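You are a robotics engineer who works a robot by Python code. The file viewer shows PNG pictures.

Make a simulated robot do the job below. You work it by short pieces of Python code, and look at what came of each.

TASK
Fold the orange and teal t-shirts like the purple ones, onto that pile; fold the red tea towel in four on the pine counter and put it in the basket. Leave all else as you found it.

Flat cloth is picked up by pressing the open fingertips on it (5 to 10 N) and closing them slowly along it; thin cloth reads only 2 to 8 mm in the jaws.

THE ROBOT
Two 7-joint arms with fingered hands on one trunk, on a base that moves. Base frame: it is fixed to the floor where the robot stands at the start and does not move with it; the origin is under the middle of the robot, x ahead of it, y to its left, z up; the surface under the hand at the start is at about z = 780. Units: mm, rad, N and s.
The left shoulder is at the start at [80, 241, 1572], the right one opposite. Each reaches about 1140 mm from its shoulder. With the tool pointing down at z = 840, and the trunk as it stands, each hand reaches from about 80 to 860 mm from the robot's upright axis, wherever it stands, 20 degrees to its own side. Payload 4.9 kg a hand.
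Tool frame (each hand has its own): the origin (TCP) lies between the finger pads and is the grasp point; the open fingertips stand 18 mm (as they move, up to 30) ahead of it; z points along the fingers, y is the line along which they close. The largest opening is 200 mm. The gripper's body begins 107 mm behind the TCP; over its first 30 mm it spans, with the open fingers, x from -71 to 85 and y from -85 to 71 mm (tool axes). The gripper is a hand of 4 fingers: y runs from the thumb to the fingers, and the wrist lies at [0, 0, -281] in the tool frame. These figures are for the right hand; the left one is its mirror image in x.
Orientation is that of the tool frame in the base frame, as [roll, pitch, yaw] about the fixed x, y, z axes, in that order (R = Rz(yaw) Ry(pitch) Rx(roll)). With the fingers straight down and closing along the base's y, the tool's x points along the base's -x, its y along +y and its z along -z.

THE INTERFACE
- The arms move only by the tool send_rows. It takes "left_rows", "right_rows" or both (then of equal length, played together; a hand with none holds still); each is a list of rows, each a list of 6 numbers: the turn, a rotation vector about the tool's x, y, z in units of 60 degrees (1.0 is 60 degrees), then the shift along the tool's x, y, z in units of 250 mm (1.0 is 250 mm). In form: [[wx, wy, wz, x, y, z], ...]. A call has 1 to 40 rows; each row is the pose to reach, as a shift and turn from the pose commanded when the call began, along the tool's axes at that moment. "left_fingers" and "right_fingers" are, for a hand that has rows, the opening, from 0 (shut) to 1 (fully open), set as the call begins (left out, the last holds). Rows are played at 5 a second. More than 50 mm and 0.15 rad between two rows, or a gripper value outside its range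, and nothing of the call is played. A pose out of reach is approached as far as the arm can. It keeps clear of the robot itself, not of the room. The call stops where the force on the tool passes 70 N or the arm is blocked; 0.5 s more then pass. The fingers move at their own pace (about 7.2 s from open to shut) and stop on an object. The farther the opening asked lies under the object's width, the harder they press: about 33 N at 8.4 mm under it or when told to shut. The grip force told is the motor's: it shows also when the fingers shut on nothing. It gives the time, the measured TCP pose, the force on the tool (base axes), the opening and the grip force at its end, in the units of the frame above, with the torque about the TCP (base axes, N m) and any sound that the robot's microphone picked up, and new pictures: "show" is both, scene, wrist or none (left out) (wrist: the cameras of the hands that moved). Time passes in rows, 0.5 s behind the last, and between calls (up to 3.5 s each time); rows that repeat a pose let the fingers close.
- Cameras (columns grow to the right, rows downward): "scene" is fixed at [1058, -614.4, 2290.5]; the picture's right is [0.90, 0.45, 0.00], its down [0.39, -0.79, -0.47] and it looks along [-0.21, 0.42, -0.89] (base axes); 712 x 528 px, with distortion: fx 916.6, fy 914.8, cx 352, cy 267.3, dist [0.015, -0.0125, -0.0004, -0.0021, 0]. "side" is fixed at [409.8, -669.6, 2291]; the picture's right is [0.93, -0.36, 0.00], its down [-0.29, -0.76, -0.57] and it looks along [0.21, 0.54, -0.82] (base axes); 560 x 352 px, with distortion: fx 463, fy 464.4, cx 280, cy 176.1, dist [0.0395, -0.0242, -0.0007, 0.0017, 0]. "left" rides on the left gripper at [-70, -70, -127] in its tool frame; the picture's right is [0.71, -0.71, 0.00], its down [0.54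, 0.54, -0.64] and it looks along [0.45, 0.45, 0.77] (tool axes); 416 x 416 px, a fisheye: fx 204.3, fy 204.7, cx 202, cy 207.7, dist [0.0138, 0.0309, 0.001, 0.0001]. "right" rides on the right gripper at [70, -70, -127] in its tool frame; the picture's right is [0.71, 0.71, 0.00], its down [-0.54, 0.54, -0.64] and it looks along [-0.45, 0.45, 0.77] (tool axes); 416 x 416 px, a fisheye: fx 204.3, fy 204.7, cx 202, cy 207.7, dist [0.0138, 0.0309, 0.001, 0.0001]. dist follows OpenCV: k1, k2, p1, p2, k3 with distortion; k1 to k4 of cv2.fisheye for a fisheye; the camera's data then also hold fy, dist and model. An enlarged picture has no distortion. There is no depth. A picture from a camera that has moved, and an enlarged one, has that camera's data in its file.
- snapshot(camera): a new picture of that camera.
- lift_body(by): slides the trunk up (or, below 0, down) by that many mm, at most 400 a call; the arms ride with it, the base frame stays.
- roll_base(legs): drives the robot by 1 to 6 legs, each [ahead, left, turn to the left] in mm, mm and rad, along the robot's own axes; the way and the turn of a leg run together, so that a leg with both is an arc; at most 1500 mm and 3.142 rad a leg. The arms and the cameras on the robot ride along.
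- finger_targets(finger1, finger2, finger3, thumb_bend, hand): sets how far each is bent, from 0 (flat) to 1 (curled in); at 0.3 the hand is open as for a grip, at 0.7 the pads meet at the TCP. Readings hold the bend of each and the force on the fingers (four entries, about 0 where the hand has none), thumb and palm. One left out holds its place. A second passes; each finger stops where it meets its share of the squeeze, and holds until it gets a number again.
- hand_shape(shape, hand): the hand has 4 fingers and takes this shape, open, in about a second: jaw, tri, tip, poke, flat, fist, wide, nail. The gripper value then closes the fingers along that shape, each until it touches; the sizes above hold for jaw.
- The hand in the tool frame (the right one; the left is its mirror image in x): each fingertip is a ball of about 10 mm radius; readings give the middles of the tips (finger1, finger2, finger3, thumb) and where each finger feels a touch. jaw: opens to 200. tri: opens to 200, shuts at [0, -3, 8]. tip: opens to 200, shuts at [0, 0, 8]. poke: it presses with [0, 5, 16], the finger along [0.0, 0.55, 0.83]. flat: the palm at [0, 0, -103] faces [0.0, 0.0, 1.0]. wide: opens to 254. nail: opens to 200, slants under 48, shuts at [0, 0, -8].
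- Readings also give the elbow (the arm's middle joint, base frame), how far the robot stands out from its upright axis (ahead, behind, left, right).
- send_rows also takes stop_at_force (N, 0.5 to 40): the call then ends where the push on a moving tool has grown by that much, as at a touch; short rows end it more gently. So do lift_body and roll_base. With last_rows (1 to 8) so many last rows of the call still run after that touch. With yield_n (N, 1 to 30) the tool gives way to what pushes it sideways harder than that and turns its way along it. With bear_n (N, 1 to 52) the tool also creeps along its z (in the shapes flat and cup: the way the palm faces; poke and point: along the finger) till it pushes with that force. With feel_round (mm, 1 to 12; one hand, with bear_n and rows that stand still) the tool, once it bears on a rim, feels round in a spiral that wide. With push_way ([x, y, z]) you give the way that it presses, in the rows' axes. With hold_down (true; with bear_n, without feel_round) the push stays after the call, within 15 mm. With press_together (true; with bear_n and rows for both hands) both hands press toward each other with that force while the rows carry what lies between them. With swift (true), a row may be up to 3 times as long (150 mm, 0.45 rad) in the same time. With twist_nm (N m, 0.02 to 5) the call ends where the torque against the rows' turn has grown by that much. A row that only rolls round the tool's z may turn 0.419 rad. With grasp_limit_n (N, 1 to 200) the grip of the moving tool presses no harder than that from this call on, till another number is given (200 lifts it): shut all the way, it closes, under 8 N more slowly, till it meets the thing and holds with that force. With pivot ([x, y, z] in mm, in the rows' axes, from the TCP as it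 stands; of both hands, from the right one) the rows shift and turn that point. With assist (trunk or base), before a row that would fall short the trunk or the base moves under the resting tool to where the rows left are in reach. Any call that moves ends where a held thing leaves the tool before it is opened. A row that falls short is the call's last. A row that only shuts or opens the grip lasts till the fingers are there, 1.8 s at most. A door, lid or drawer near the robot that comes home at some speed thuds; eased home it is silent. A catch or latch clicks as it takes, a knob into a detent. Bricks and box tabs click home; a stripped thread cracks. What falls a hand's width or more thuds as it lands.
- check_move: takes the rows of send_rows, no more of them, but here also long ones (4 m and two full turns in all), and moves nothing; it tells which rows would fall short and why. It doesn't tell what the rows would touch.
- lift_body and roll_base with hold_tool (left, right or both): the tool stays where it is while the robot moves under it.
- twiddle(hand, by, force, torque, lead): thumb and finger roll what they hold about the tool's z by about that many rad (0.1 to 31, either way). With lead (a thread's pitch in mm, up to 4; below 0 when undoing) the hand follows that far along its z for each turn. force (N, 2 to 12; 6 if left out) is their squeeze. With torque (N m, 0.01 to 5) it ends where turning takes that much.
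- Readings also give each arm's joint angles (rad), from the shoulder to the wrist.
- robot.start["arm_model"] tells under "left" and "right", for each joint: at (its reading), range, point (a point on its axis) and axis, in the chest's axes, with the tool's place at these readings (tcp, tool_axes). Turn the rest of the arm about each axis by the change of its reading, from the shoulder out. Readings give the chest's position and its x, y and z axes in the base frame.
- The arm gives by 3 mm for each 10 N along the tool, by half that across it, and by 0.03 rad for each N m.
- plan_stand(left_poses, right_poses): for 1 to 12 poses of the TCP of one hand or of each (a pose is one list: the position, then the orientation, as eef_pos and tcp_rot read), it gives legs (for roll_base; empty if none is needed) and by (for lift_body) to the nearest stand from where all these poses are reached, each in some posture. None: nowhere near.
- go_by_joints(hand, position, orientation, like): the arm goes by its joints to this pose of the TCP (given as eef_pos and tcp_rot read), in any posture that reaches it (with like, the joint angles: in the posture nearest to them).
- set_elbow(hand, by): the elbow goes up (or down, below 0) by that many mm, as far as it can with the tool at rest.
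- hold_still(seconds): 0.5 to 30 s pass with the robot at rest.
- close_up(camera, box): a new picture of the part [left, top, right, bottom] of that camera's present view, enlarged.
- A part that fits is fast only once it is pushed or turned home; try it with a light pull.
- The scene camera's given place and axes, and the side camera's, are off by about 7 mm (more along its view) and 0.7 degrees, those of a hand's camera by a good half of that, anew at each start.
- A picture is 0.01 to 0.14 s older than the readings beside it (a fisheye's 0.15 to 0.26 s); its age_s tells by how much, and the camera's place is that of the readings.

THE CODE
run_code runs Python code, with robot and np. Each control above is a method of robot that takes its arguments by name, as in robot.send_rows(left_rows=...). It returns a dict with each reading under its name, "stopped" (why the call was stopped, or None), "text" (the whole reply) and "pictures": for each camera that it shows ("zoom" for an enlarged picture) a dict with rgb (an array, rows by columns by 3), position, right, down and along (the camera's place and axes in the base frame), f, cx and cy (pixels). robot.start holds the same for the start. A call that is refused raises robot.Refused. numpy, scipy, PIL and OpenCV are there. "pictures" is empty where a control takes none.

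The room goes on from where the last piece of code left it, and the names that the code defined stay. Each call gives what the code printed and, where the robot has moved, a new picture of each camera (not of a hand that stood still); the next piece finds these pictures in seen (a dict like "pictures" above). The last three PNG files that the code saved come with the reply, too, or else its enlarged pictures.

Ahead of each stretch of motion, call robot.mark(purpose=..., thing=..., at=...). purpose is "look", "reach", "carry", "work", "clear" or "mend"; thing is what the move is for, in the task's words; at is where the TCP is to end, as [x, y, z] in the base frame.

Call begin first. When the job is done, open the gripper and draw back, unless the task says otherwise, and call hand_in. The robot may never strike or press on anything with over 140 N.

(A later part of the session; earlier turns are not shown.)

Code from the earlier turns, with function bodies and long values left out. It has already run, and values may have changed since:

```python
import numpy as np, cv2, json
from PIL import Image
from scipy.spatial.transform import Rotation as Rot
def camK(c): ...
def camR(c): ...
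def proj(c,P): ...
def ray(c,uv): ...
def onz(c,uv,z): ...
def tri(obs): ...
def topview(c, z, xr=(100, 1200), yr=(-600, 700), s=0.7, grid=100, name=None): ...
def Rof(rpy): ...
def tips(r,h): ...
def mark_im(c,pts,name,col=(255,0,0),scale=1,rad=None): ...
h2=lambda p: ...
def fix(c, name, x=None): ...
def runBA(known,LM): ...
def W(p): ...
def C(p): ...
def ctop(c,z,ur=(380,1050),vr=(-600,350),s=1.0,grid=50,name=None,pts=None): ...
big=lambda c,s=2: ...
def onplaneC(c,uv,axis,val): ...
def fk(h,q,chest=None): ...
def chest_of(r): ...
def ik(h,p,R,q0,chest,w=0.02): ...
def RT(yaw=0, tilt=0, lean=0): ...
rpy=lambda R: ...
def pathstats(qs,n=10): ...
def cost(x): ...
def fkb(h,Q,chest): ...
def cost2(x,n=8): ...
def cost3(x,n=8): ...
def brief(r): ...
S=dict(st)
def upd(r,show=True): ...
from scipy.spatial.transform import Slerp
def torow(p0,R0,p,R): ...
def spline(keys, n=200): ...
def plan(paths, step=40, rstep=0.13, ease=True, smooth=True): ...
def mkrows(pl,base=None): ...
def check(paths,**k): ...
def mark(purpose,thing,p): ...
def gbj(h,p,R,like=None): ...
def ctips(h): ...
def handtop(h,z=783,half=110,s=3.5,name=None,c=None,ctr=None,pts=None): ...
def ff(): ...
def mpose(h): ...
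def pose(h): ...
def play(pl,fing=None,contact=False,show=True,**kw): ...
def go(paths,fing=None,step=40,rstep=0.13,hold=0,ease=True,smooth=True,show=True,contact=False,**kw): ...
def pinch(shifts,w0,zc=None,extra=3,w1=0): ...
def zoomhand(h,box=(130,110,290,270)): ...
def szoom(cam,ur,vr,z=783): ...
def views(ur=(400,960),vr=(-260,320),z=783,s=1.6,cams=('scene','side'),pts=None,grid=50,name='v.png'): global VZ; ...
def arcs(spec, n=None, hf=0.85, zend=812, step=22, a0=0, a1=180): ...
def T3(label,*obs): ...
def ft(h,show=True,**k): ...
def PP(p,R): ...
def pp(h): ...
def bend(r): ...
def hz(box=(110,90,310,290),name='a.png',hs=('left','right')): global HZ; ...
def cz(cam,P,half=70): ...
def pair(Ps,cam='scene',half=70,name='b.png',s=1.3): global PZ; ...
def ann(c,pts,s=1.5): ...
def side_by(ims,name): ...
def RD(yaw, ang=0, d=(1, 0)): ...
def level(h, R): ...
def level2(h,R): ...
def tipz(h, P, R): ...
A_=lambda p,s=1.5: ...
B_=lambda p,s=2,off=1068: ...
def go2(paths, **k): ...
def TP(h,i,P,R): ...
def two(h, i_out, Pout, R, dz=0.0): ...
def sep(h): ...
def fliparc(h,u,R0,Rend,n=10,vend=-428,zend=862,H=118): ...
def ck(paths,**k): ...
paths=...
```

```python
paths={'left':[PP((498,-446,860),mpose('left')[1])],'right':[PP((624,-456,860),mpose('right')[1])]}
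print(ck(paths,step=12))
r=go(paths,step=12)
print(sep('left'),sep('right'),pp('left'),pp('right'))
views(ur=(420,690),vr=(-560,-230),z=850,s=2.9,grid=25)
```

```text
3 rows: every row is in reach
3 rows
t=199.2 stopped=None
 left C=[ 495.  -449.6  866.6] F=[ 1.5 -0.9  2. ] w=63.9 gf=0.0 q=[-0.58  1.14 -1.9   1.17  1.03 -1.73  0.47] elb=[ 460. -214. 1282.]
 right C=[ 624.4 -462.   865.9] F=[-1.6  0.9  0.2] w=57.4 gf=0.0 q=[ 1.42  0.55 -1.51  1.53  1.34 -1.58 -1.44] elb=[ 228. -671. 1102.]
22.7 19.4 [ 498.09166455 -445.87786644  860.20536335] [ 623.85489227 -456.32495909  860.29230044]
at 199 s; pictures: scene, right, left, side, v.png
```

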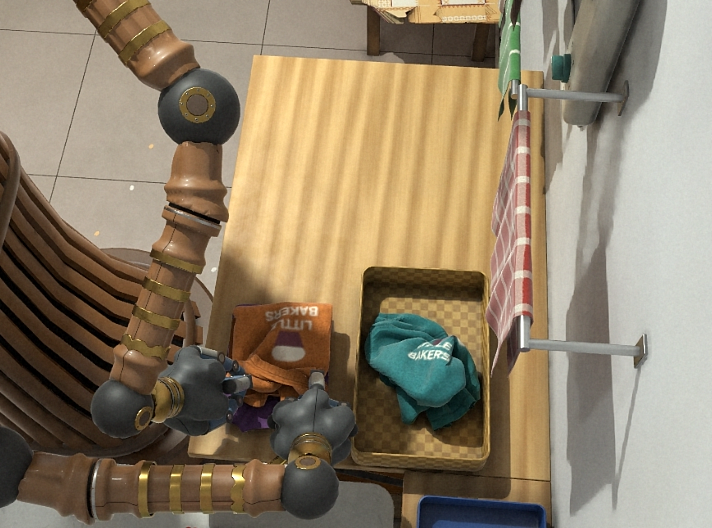

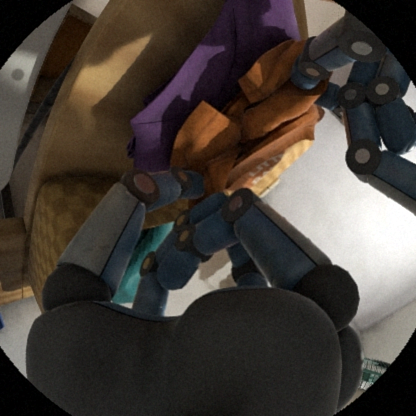

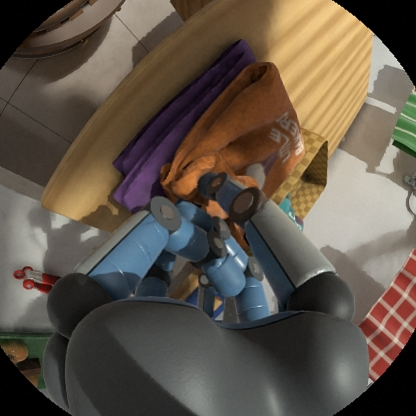

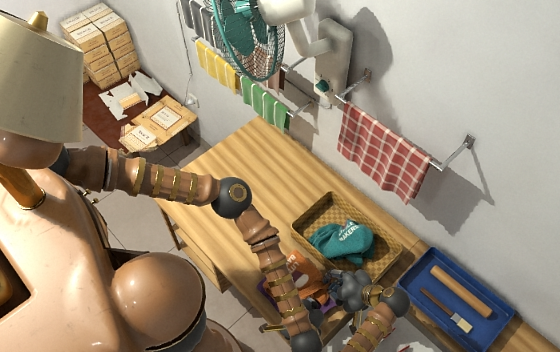

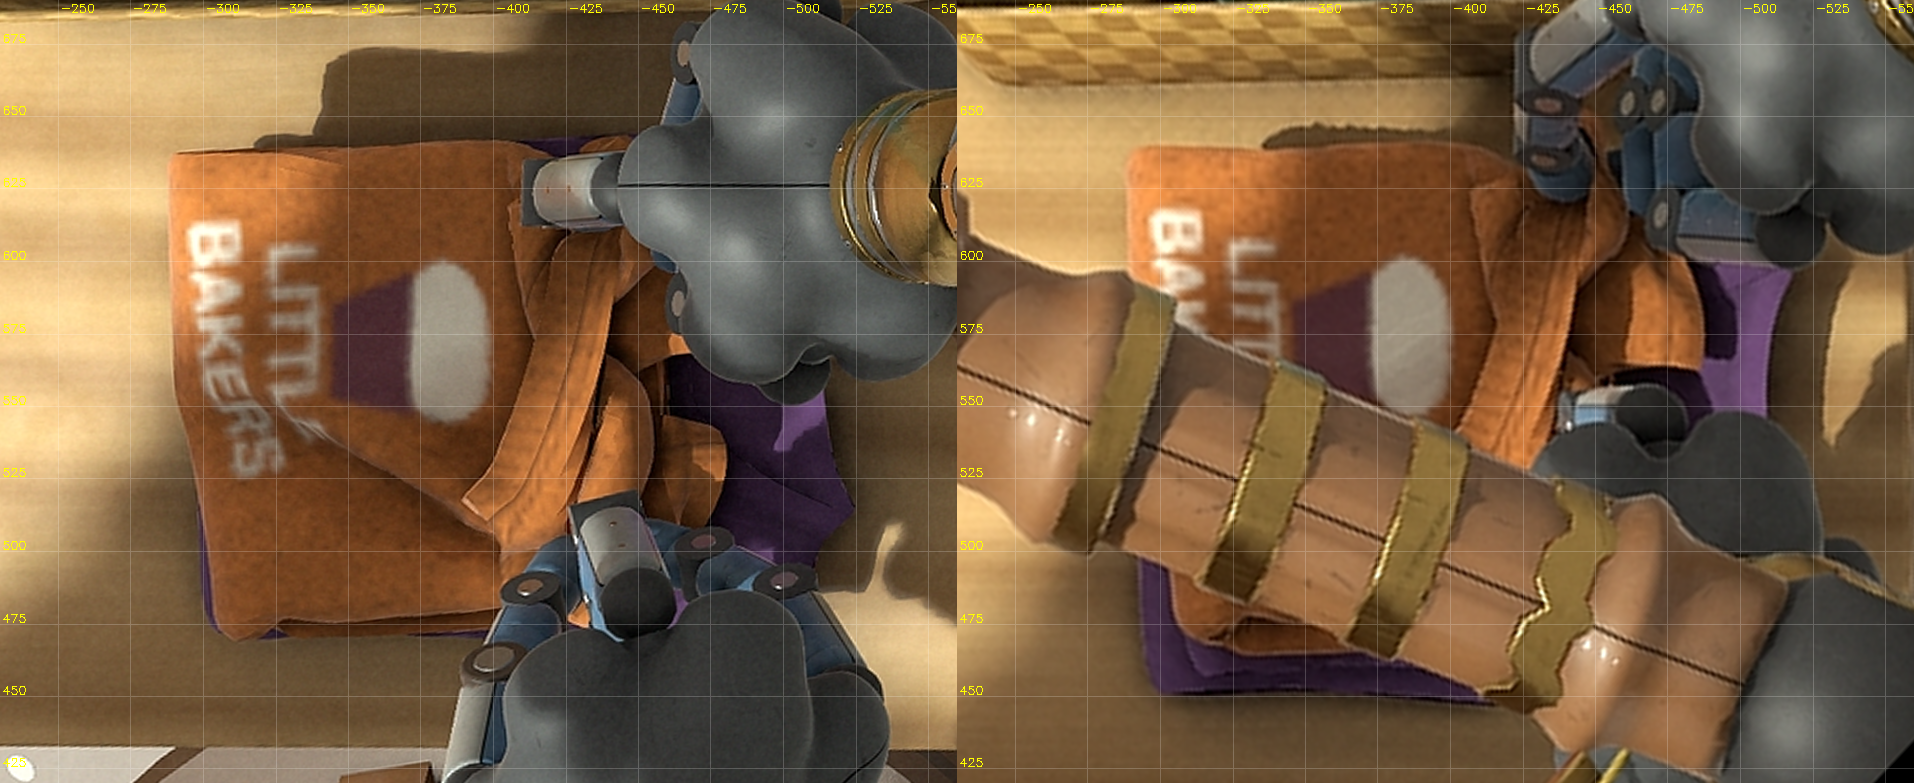

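```python
mark('clear','orange t-shirt',(560,-450,900))
ft('right',finger2=bend(48),thumb_bend=bend(24))
ft('left',thumb_bend=bend(50),finger2=bend(24))
print(np.round(ctips('left')[[3,1]],1),np.round(ctips('right')[[1,3]],1))
hz(box=(110,60,330,280))
views(ur=(420,690),vr=(-560,-230),z=855,s=2.9,grid=25)
```

```text
t 200.6 right [[-25.5, 0.4, -61.4], [-0.5, 34.2, 7.1], [16.2, 0.3, -31.2], [0.2, -19.2, 4.1]] [1.0, 0.61, 0.88, 0.65] [0.0, 0.0, 0.0, 0.0, 0.1, 0.0] gf 0.0 w 58.9 F [-1.4  0.7  0.2] z 865.9
t 201.9 left [[26.3, 0.1, -61.4], [0.2, 25.0, 7.6], [-14.0, -0.3, -32.3], [0.5, -56.2, 16.6]] [1.0, 0.64, 0.88, 0.3] [0.1, 0.0, 0.0, 0.1, 0.1, 0.0] gf 0.1 w 85.6 F [ 1.3 -1.1  2. ] z 866.5
[[ 490.4 -391.9  876.5]
 [ 503.  -468.2  850.2]] [[ 627.  -421.1  895.8]
 [ 622.5 -473.6  847.7]]
at 203 s; pictures: scene, left, side, a.png, v.png
```

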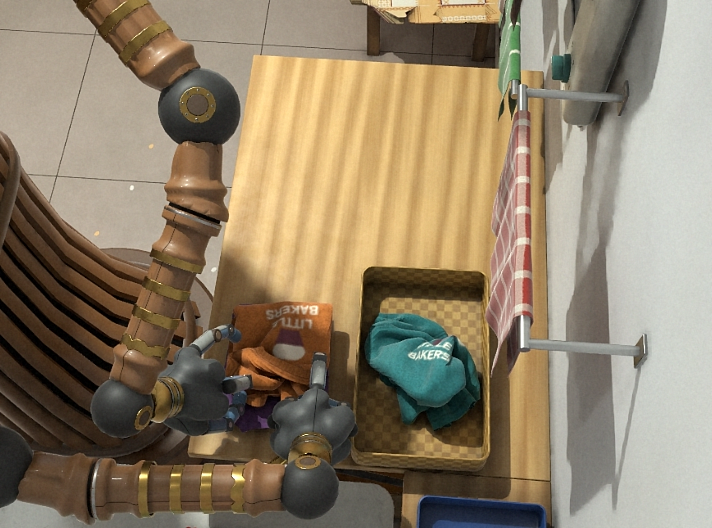

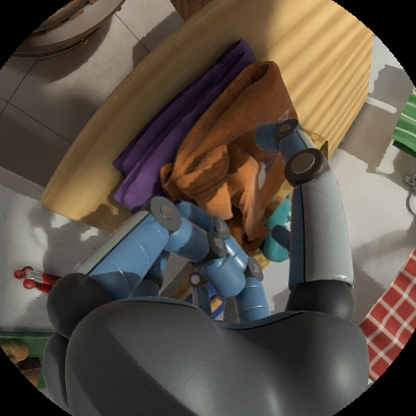

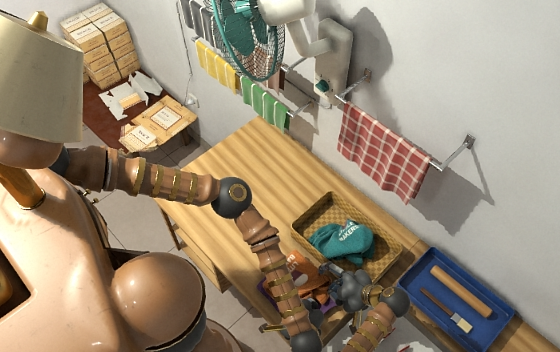

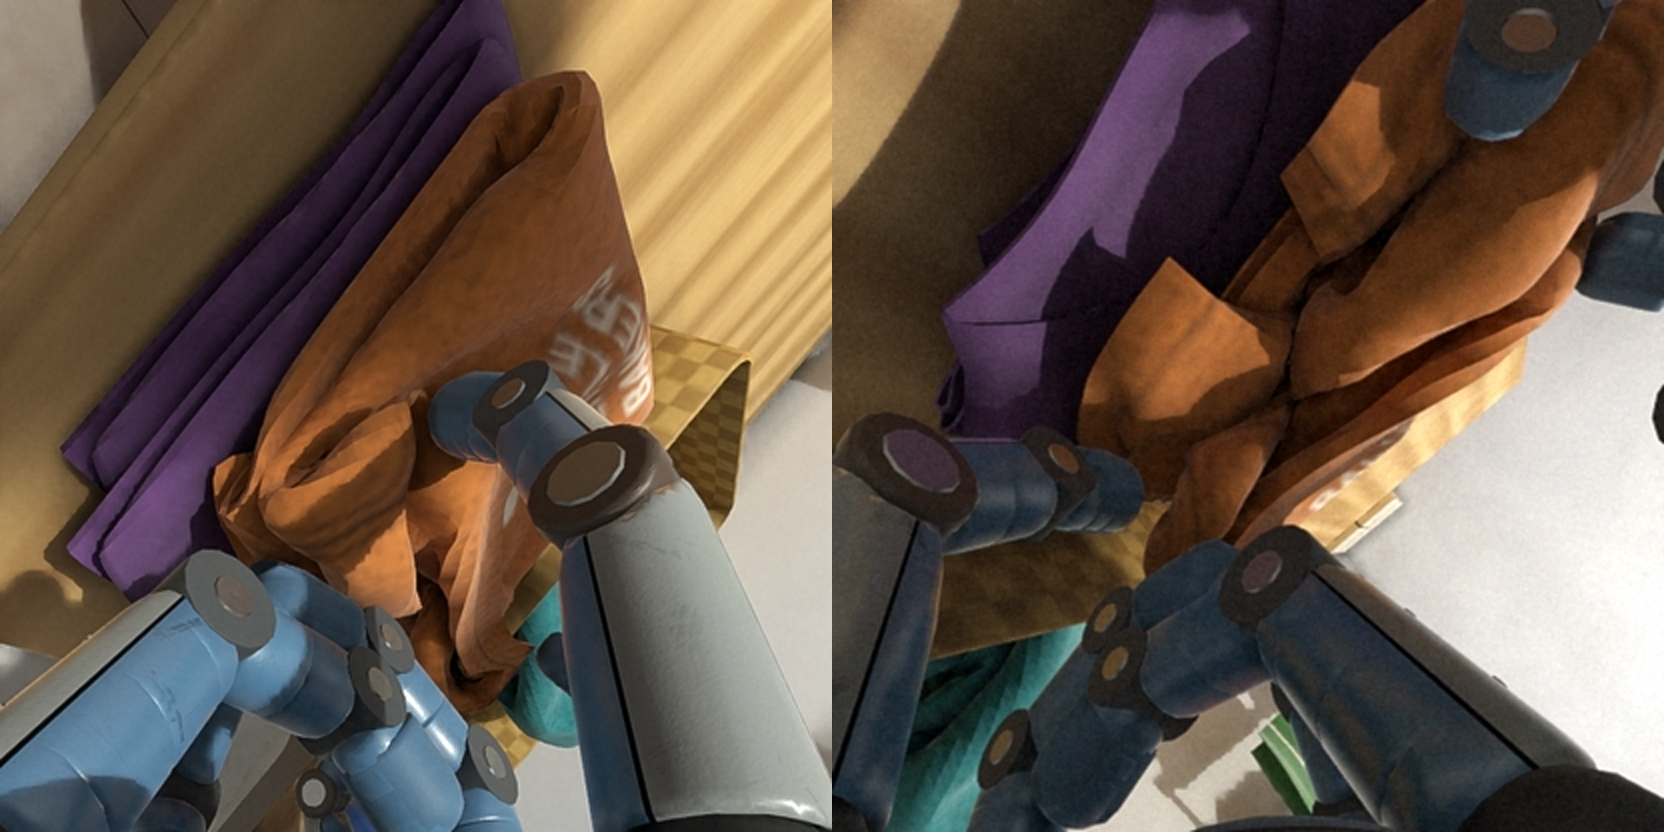

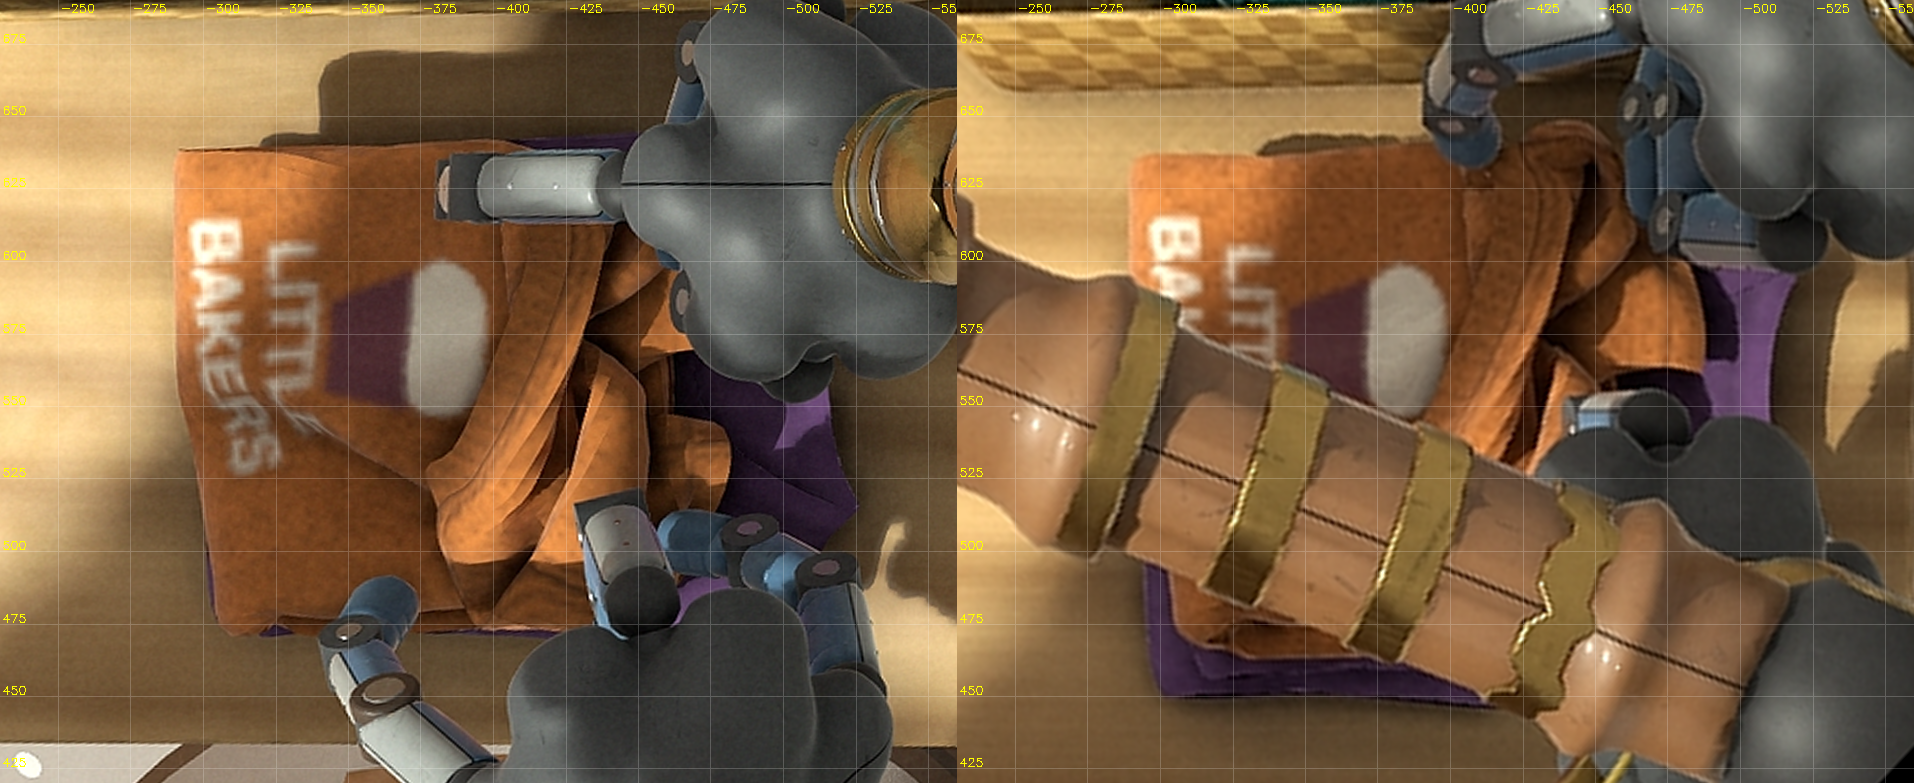

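```python
a=cz('scene',(555,-420,860),80); b=cz('side',(555,-420,860),80)
L=fix(zoomhand('left',(170,130,290,250)),'left')
Image.fromarray(np.hstack([cv2.resize(a['rgb'],None,fx=1.5,fy=1.5,interpolation=cv2.INTER_CUBIC),big(L)[:792]])).save('a.png')
Image.fromarray(big(b,2.5)).save('b.png')
print(a['rgb'].shape,b['rgb'].shape,L['rgb'].shape)
```

```text
Traceback (most recent call last):
  File "code97", line 4, in <module>
    Image.fromarray(np.hstack([cv2.resize(a['rgb'],None,fx=1.5,fy=1.5,interpolation=cv2.INTER_CUBIC),big(L)[:792]])).save('a.png')
                    ~~~~~~~~~^^^^^^^^^^^^^^^^^^^^^^^^^^^^^^^^^^^^^^^^^^^^^^^^^^^^^^^^^^^^^^^^^^^^^^^^^^^^^^^^^^^^^^
ValueError: all the input array dimensions except for the concatenation axis must match exactly, but along dimension 0, the array at index 0 has size 789 and the array at index 1 has size 792
at 203 s; pictures: 388_zoom.png, 389_zoom.png, 390_zoom.png
```

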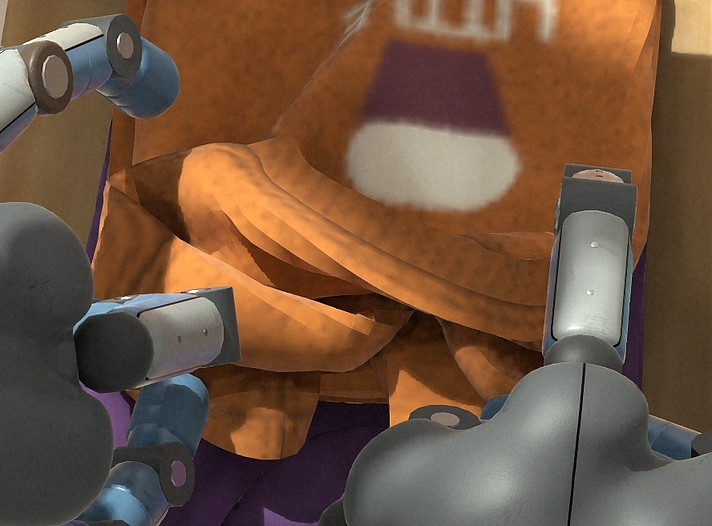

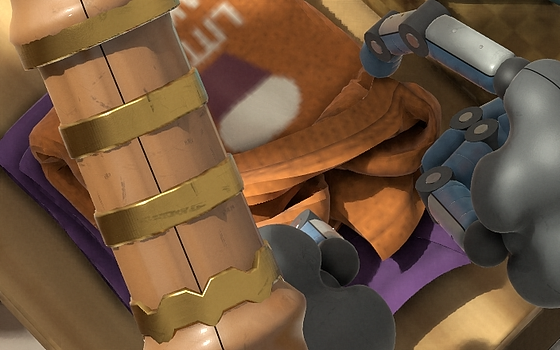

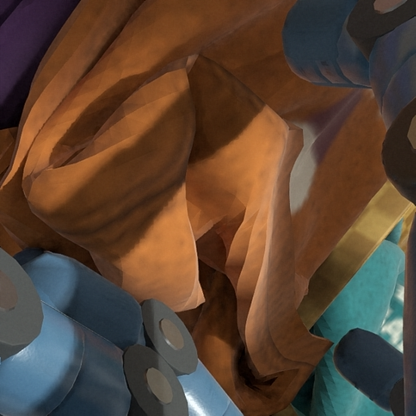

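```python
T3('near corner',(L,(192,55)),(a,(110,178)))
T3('near hump',(L,(290,125)),(a,(205,146)))
T3('near neck',(L,(302,128)),(a,(292,138)))
T3('far neck',(L,(333,343)),(b,(360,68)))
T3('lobe tip',(L,(203,303)),(a,(412,313)))
T3('cupcake',(a,(435,165)),(b,(260,115)))
T3('cup corner far',(a,(510,137)),(b,(277,77)))
T3('L corner',(a,(553,38)),(b,(243,22)))
print(np.round(ctips('left')),np.round(ctips('right')))
```

```text
near corner [ 476.3 -401.8  864.3] [2.8 2.8]
near hump [ 506.5 -394.9  877.8] [3.2 3.2]
near neck [ 531.1 -385.5  866. ] [3.1 3.1]
far neck [ 619.6 -419.3  885.9] [7.8 7.8]
lobe tip [ 572.  -440.4  857.4] [6.9 6.9]
cupcake [ 573.7 -382.7  850.6] [0.9 0.9]
cup corner far [ 595.9 -373.   852.1] [1.7 1.7]
L corner [ 605.9 -336.7  849.4] [1.1 1.1]
[[ 495. -478.  927.]
 [ 503. -468.  850.]
 [ 470. -464.  886.]
 [ 490. -392.  877.]] [[ 654. -505.  907.]
 [ 627. -421.  896.]
 [ 611. -484.  890.]
 [ 622. -474.  848.]]
at 203 s; pictures: none, as the robot has not moved
```

```python
S['left_fingertips'][3]=[0,-47.5,6.0]
RL=RT(-180,26,-24); RR=RT(0,-6,-24)
pA={'left':[TP('left',3,(493,-405,905),RT(-180,26,22)),TP('left',3,(500,-372,893),RT(-180,26,-8)),TP('left',3,(503,-366,858),RL)],
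    'right':[TP('right',1,(626,-418,918),RT(0,-6,34)),TP('right',1,(622,-388,900),RT(0,-6,-6)),TP('right',1,(620,-384,863),RR)]}
print(ck(pA,step=25))
mark('work','orange t-shirt: turn the collar forward',(560,-420,880))
r=go2(pA,step=25)
print(np.round(ctips('left')[[3,1]],1),np.round(ctips('right')[[1,3]],1))
hz(box=(110,90,330,310))
views(ur=(420,690),vr=(-560,-230),z=860,s=2.9,grid=25)
```

```text
10 rows: every row is in reach
10 rows
t=206.0 stopped=None
 left C=[ 492.5 -406.8  880.3] F=[ 0.4 -0.1  1.7] w=92.4 gf=0.0 q=[ 0.08  1.18 -2.22  1.97  0.24 -1.15  0.75] elb=[ 551.   41. 1287.]
 right C=[ 623.4 -425.1  888.9] F=[ 1.8  0.9 -0.2] w=59.2 gf=0.0 q=[ 0.74  1.01 -1.88  1.76  0.87 -1.84 -0.44] elb=[ 452. -665. 1233.]
[[ 510.4 -346.5  843.1]
 [ 491.4 -432.7  883.3]] [[ 620.2 -382.6  861.7]
 [ 623.8 -446.4  893.4]]
at 206 s; pictures: scene, right, left, side, a.png, v.png
```

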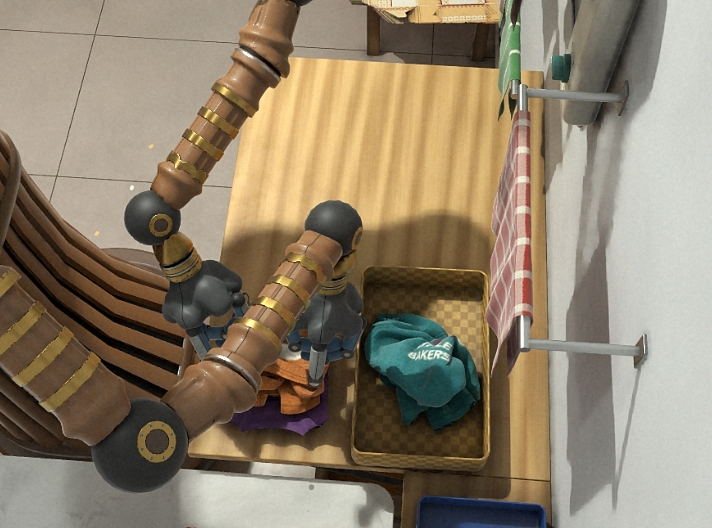

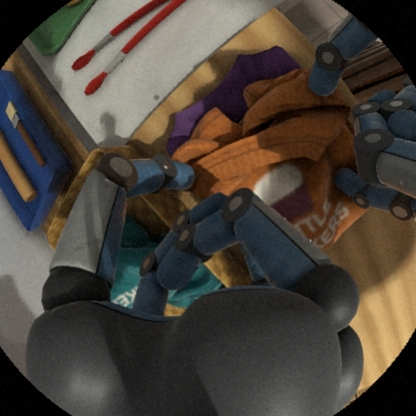

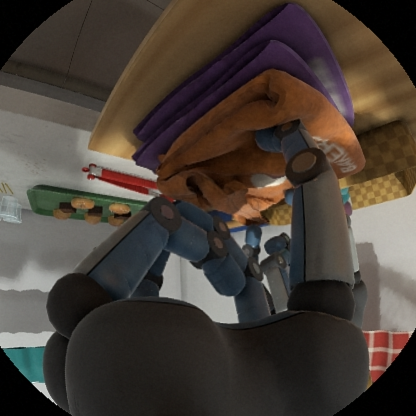

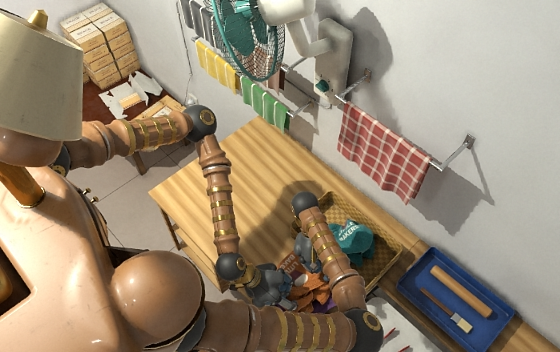

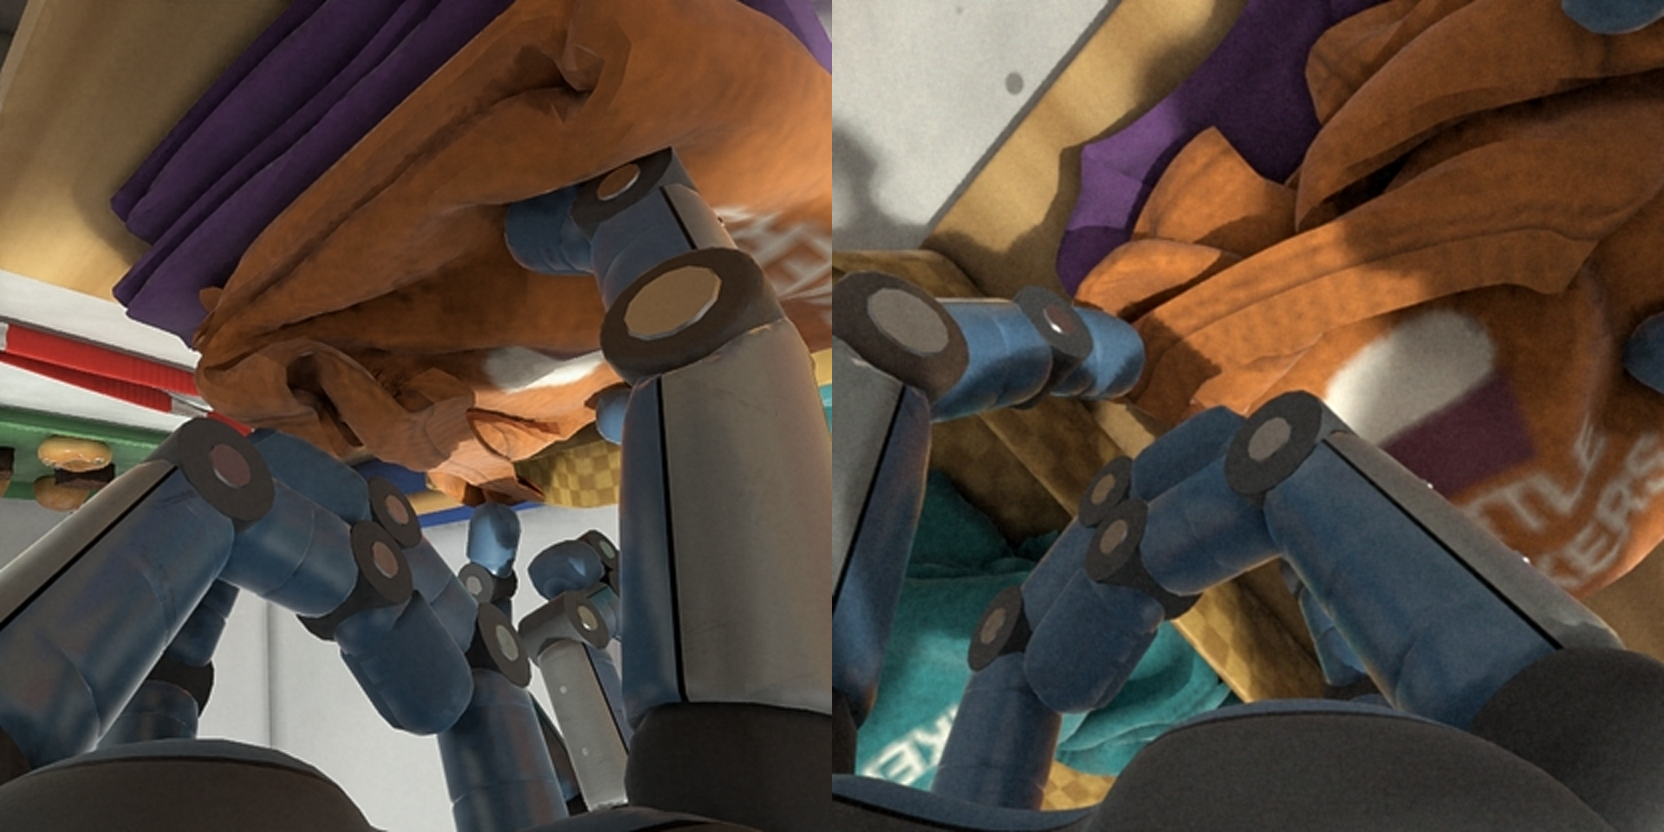

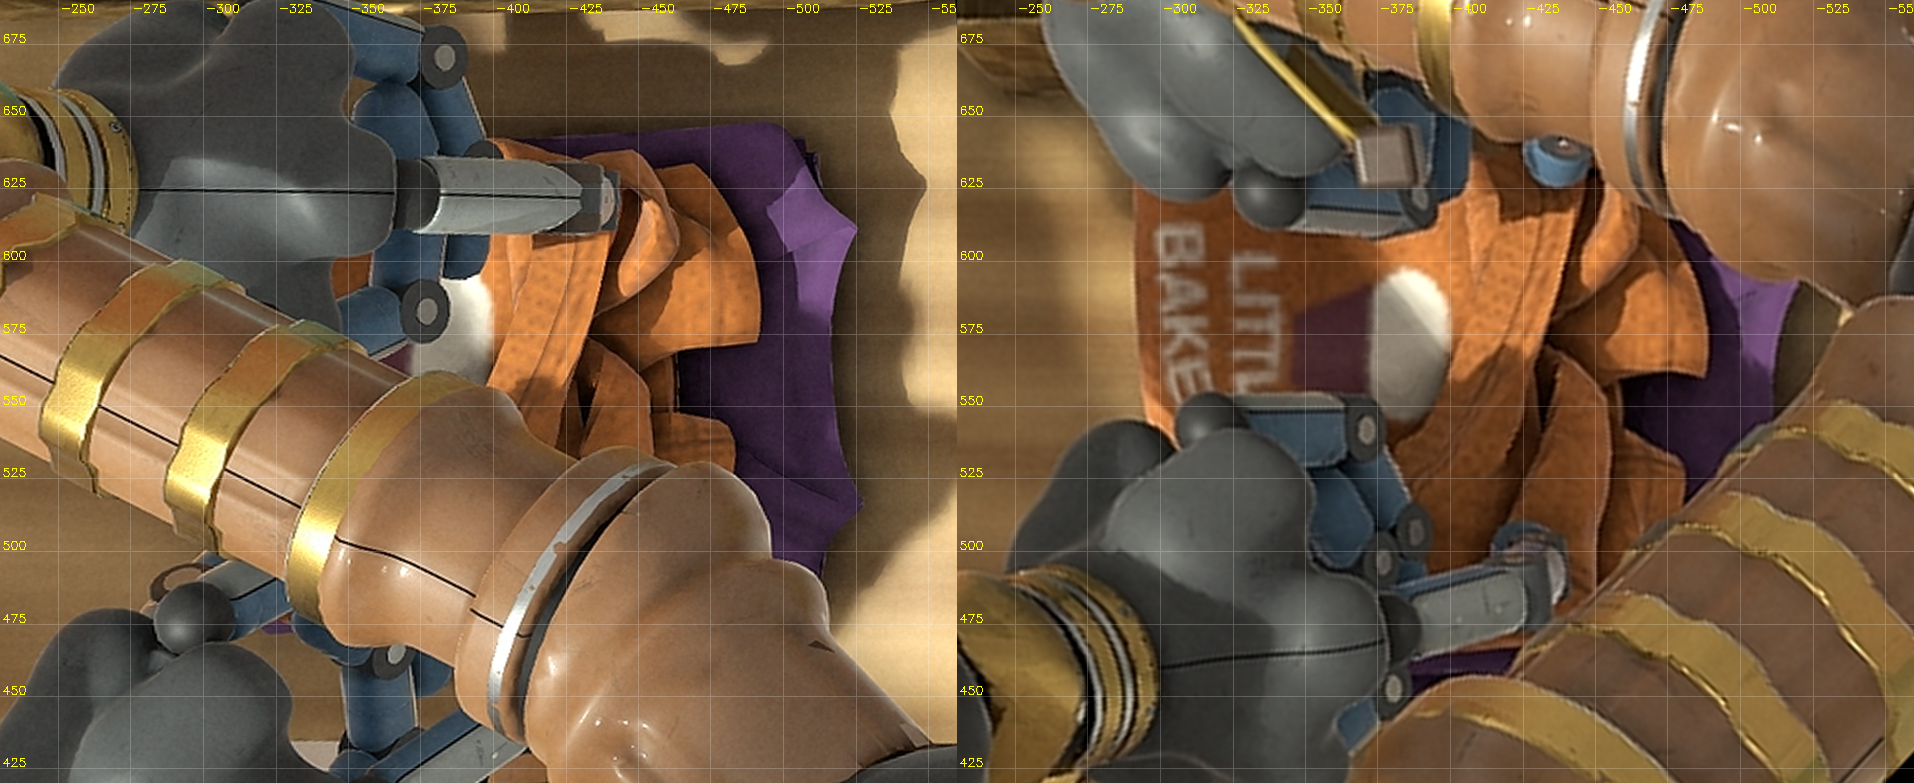

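```python
print(S['left_fingertips'],S['left_bend'],S['right_fingertips'])
RL=RT(-180,26,-20); RR=RT(0,-6,-24)
pB={'left':[TP('left',3,p,RL) for p in [(507,-356,856),(503,-400,858),(503,-428,869),(503,-455,880),(503,-484,877)]],
    'right':[TP('right',1,p,RR) for p in [(620,-392,863),(620,-416,864),(620,-440,873),(620,-462,880),(620,-488,876)]]}
print(ck(pB,step=14))
r=go2(pB,step=14)
print(np.round(ctips('left')[[3,1]],1),np.round(ctips('right')[[1,3]],1),S['left_fingertips'])
hz(box=(110,90,330,310))
views(ur=(420,690),vr=(-560,-230),z=855,s=2.9,grid=25)
```

```text
[[26.3, 0.1, -61.4], [0.2, 25.0, 7.6], [-14.0, -0.3, -32.3], [-0.2, -71.9, 13.2]] [1.0, 0.64, 0.88, 0.3] [[-25.5, 0.4, -61.4], [0.6, 50.0, 7.6], [16.2, 0.3, -31.2], [0.0, -21.3, 4.6]]
11 rows: every row is in reach
11 rows
t=206.9 stopped=stopped in row 3 (right hand): the held thing left the tool; the commanded pose is now the measured one
 left C=[ 490.2 -432.5  889.7] F=[-1.  -0.2 -1. ] w=92.4 gf=0.1 q=[-0.01  1.19 -2.15  1.93  0.38 -1.22  0.71] elb=[5.530e+02 1.000e+00 1.293e+03]
 right C=[ 624.1 -442.4  890.8] F=[ 0.4 -1.9  2. ] w=59.2 gf=0.1 q=[ 0.76  1.08 -1.93  1.78  0.92 -1.78 -0.43] elb=[ 458. -681. 1256.]
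9 rows
t=209.9 stopped=None
 left C=[ 486.6 -547.4  910.5] F=[-0.6 -0.3  1.5] w=92.4 gf=0.0 q=[-0.25  1.18 -1.98  1.71  0.5  -1.22  0.66] elb=[ 532.  -97. 1295.]
 right C=[ 622.8 -531.9  903.1] F=[ 0.1 -0.8  2.8] w=59.2 gf=0.0 q=[ 0.94  1.14 -1.97  1.83  0.91 -1.74 -0.53] elb=[ 419. -742. 1280.]
[[ 502.8 -483.4  877. ]
 [ 486.1 -573.5  911.9]] [[ 619.4 -489.3  876.1]
 [ 623.3 -553.2  907.5]] [[26.3, 0.1, -61.4], [0.2, 25.0, 7.6], [-14.9, 0.6, -32.1], [-0.4, -72.9, 12.9]]
at 210 s; pictures: scene, right, left, side, a.png, v.png
```

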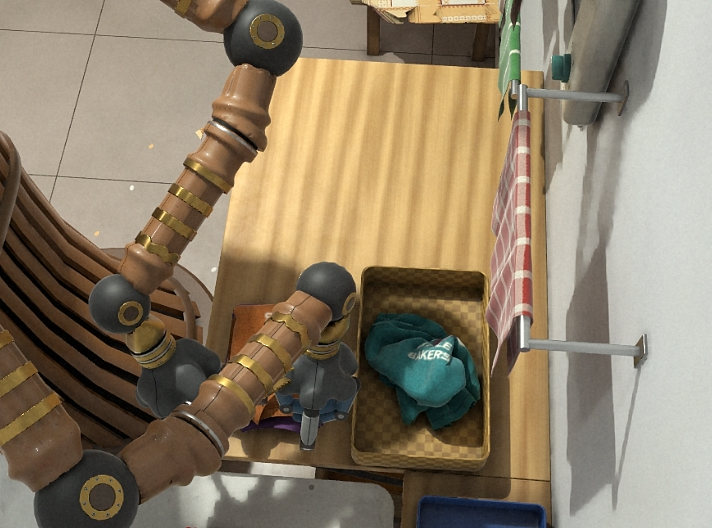

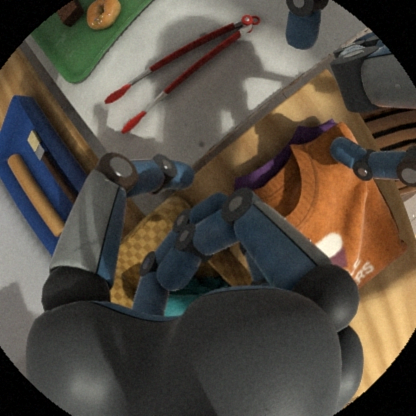

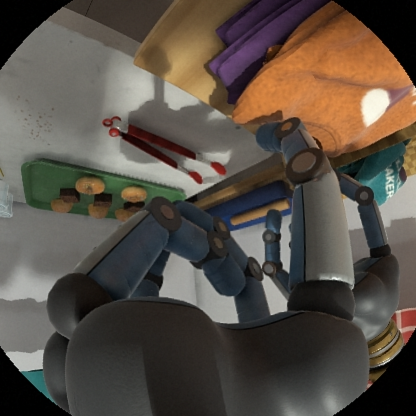

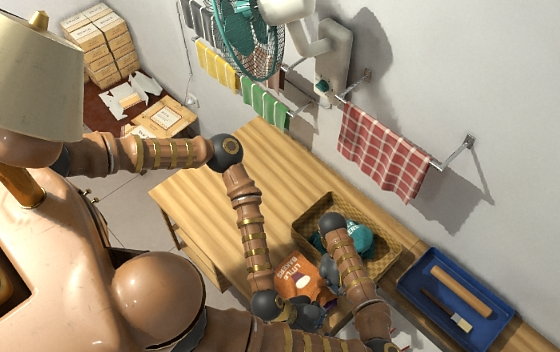

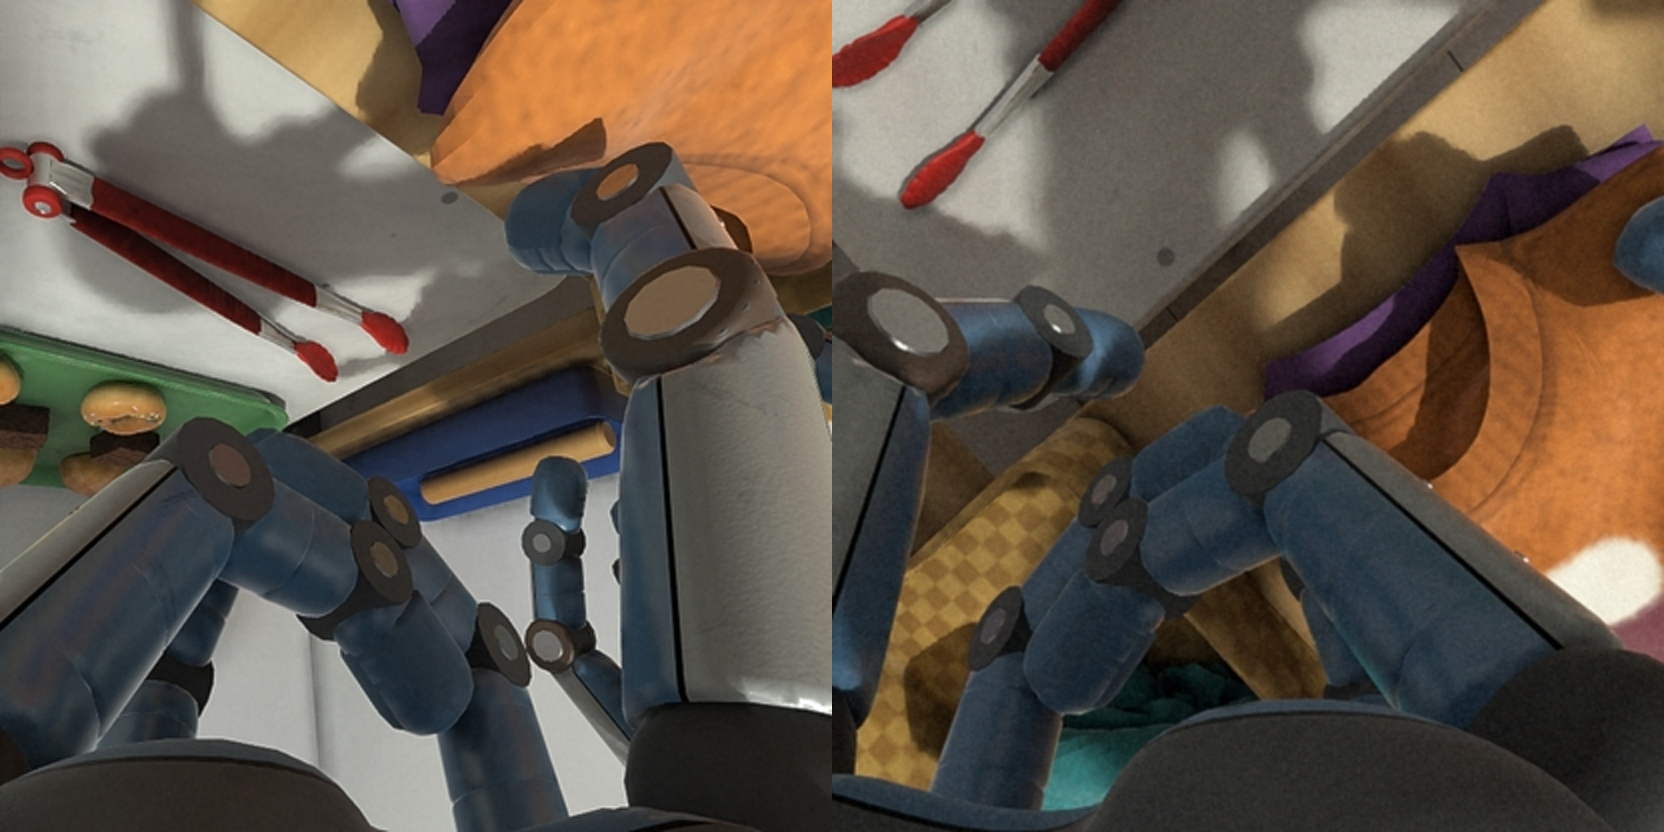

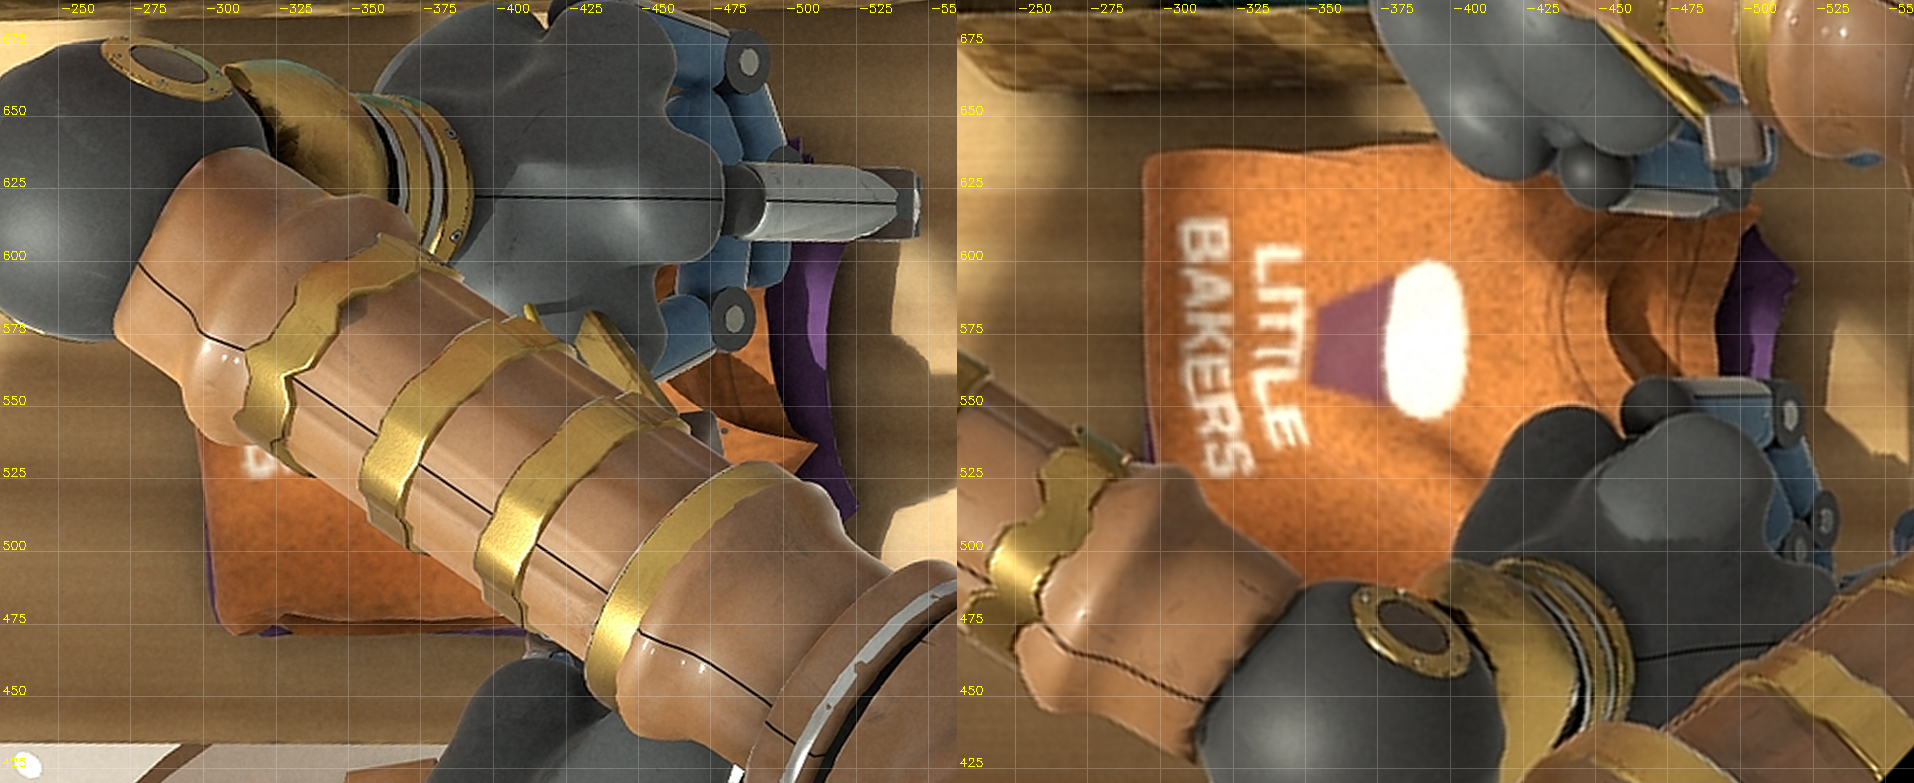

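```python
a=cz('scene',(790,-370,820),125); b=cz('side',(790,-370,820),125)
Image.fromarray(big(a,2.4)).save('a.png'); Image.fromarray(big(b,2.6)).save('b.png')
print(a['rgb'].shape,b['rgb'].shape)
```

```text
(526, 712, 3) (350, 560, 3)
at 210 s; pictures: a.png, b.png
```

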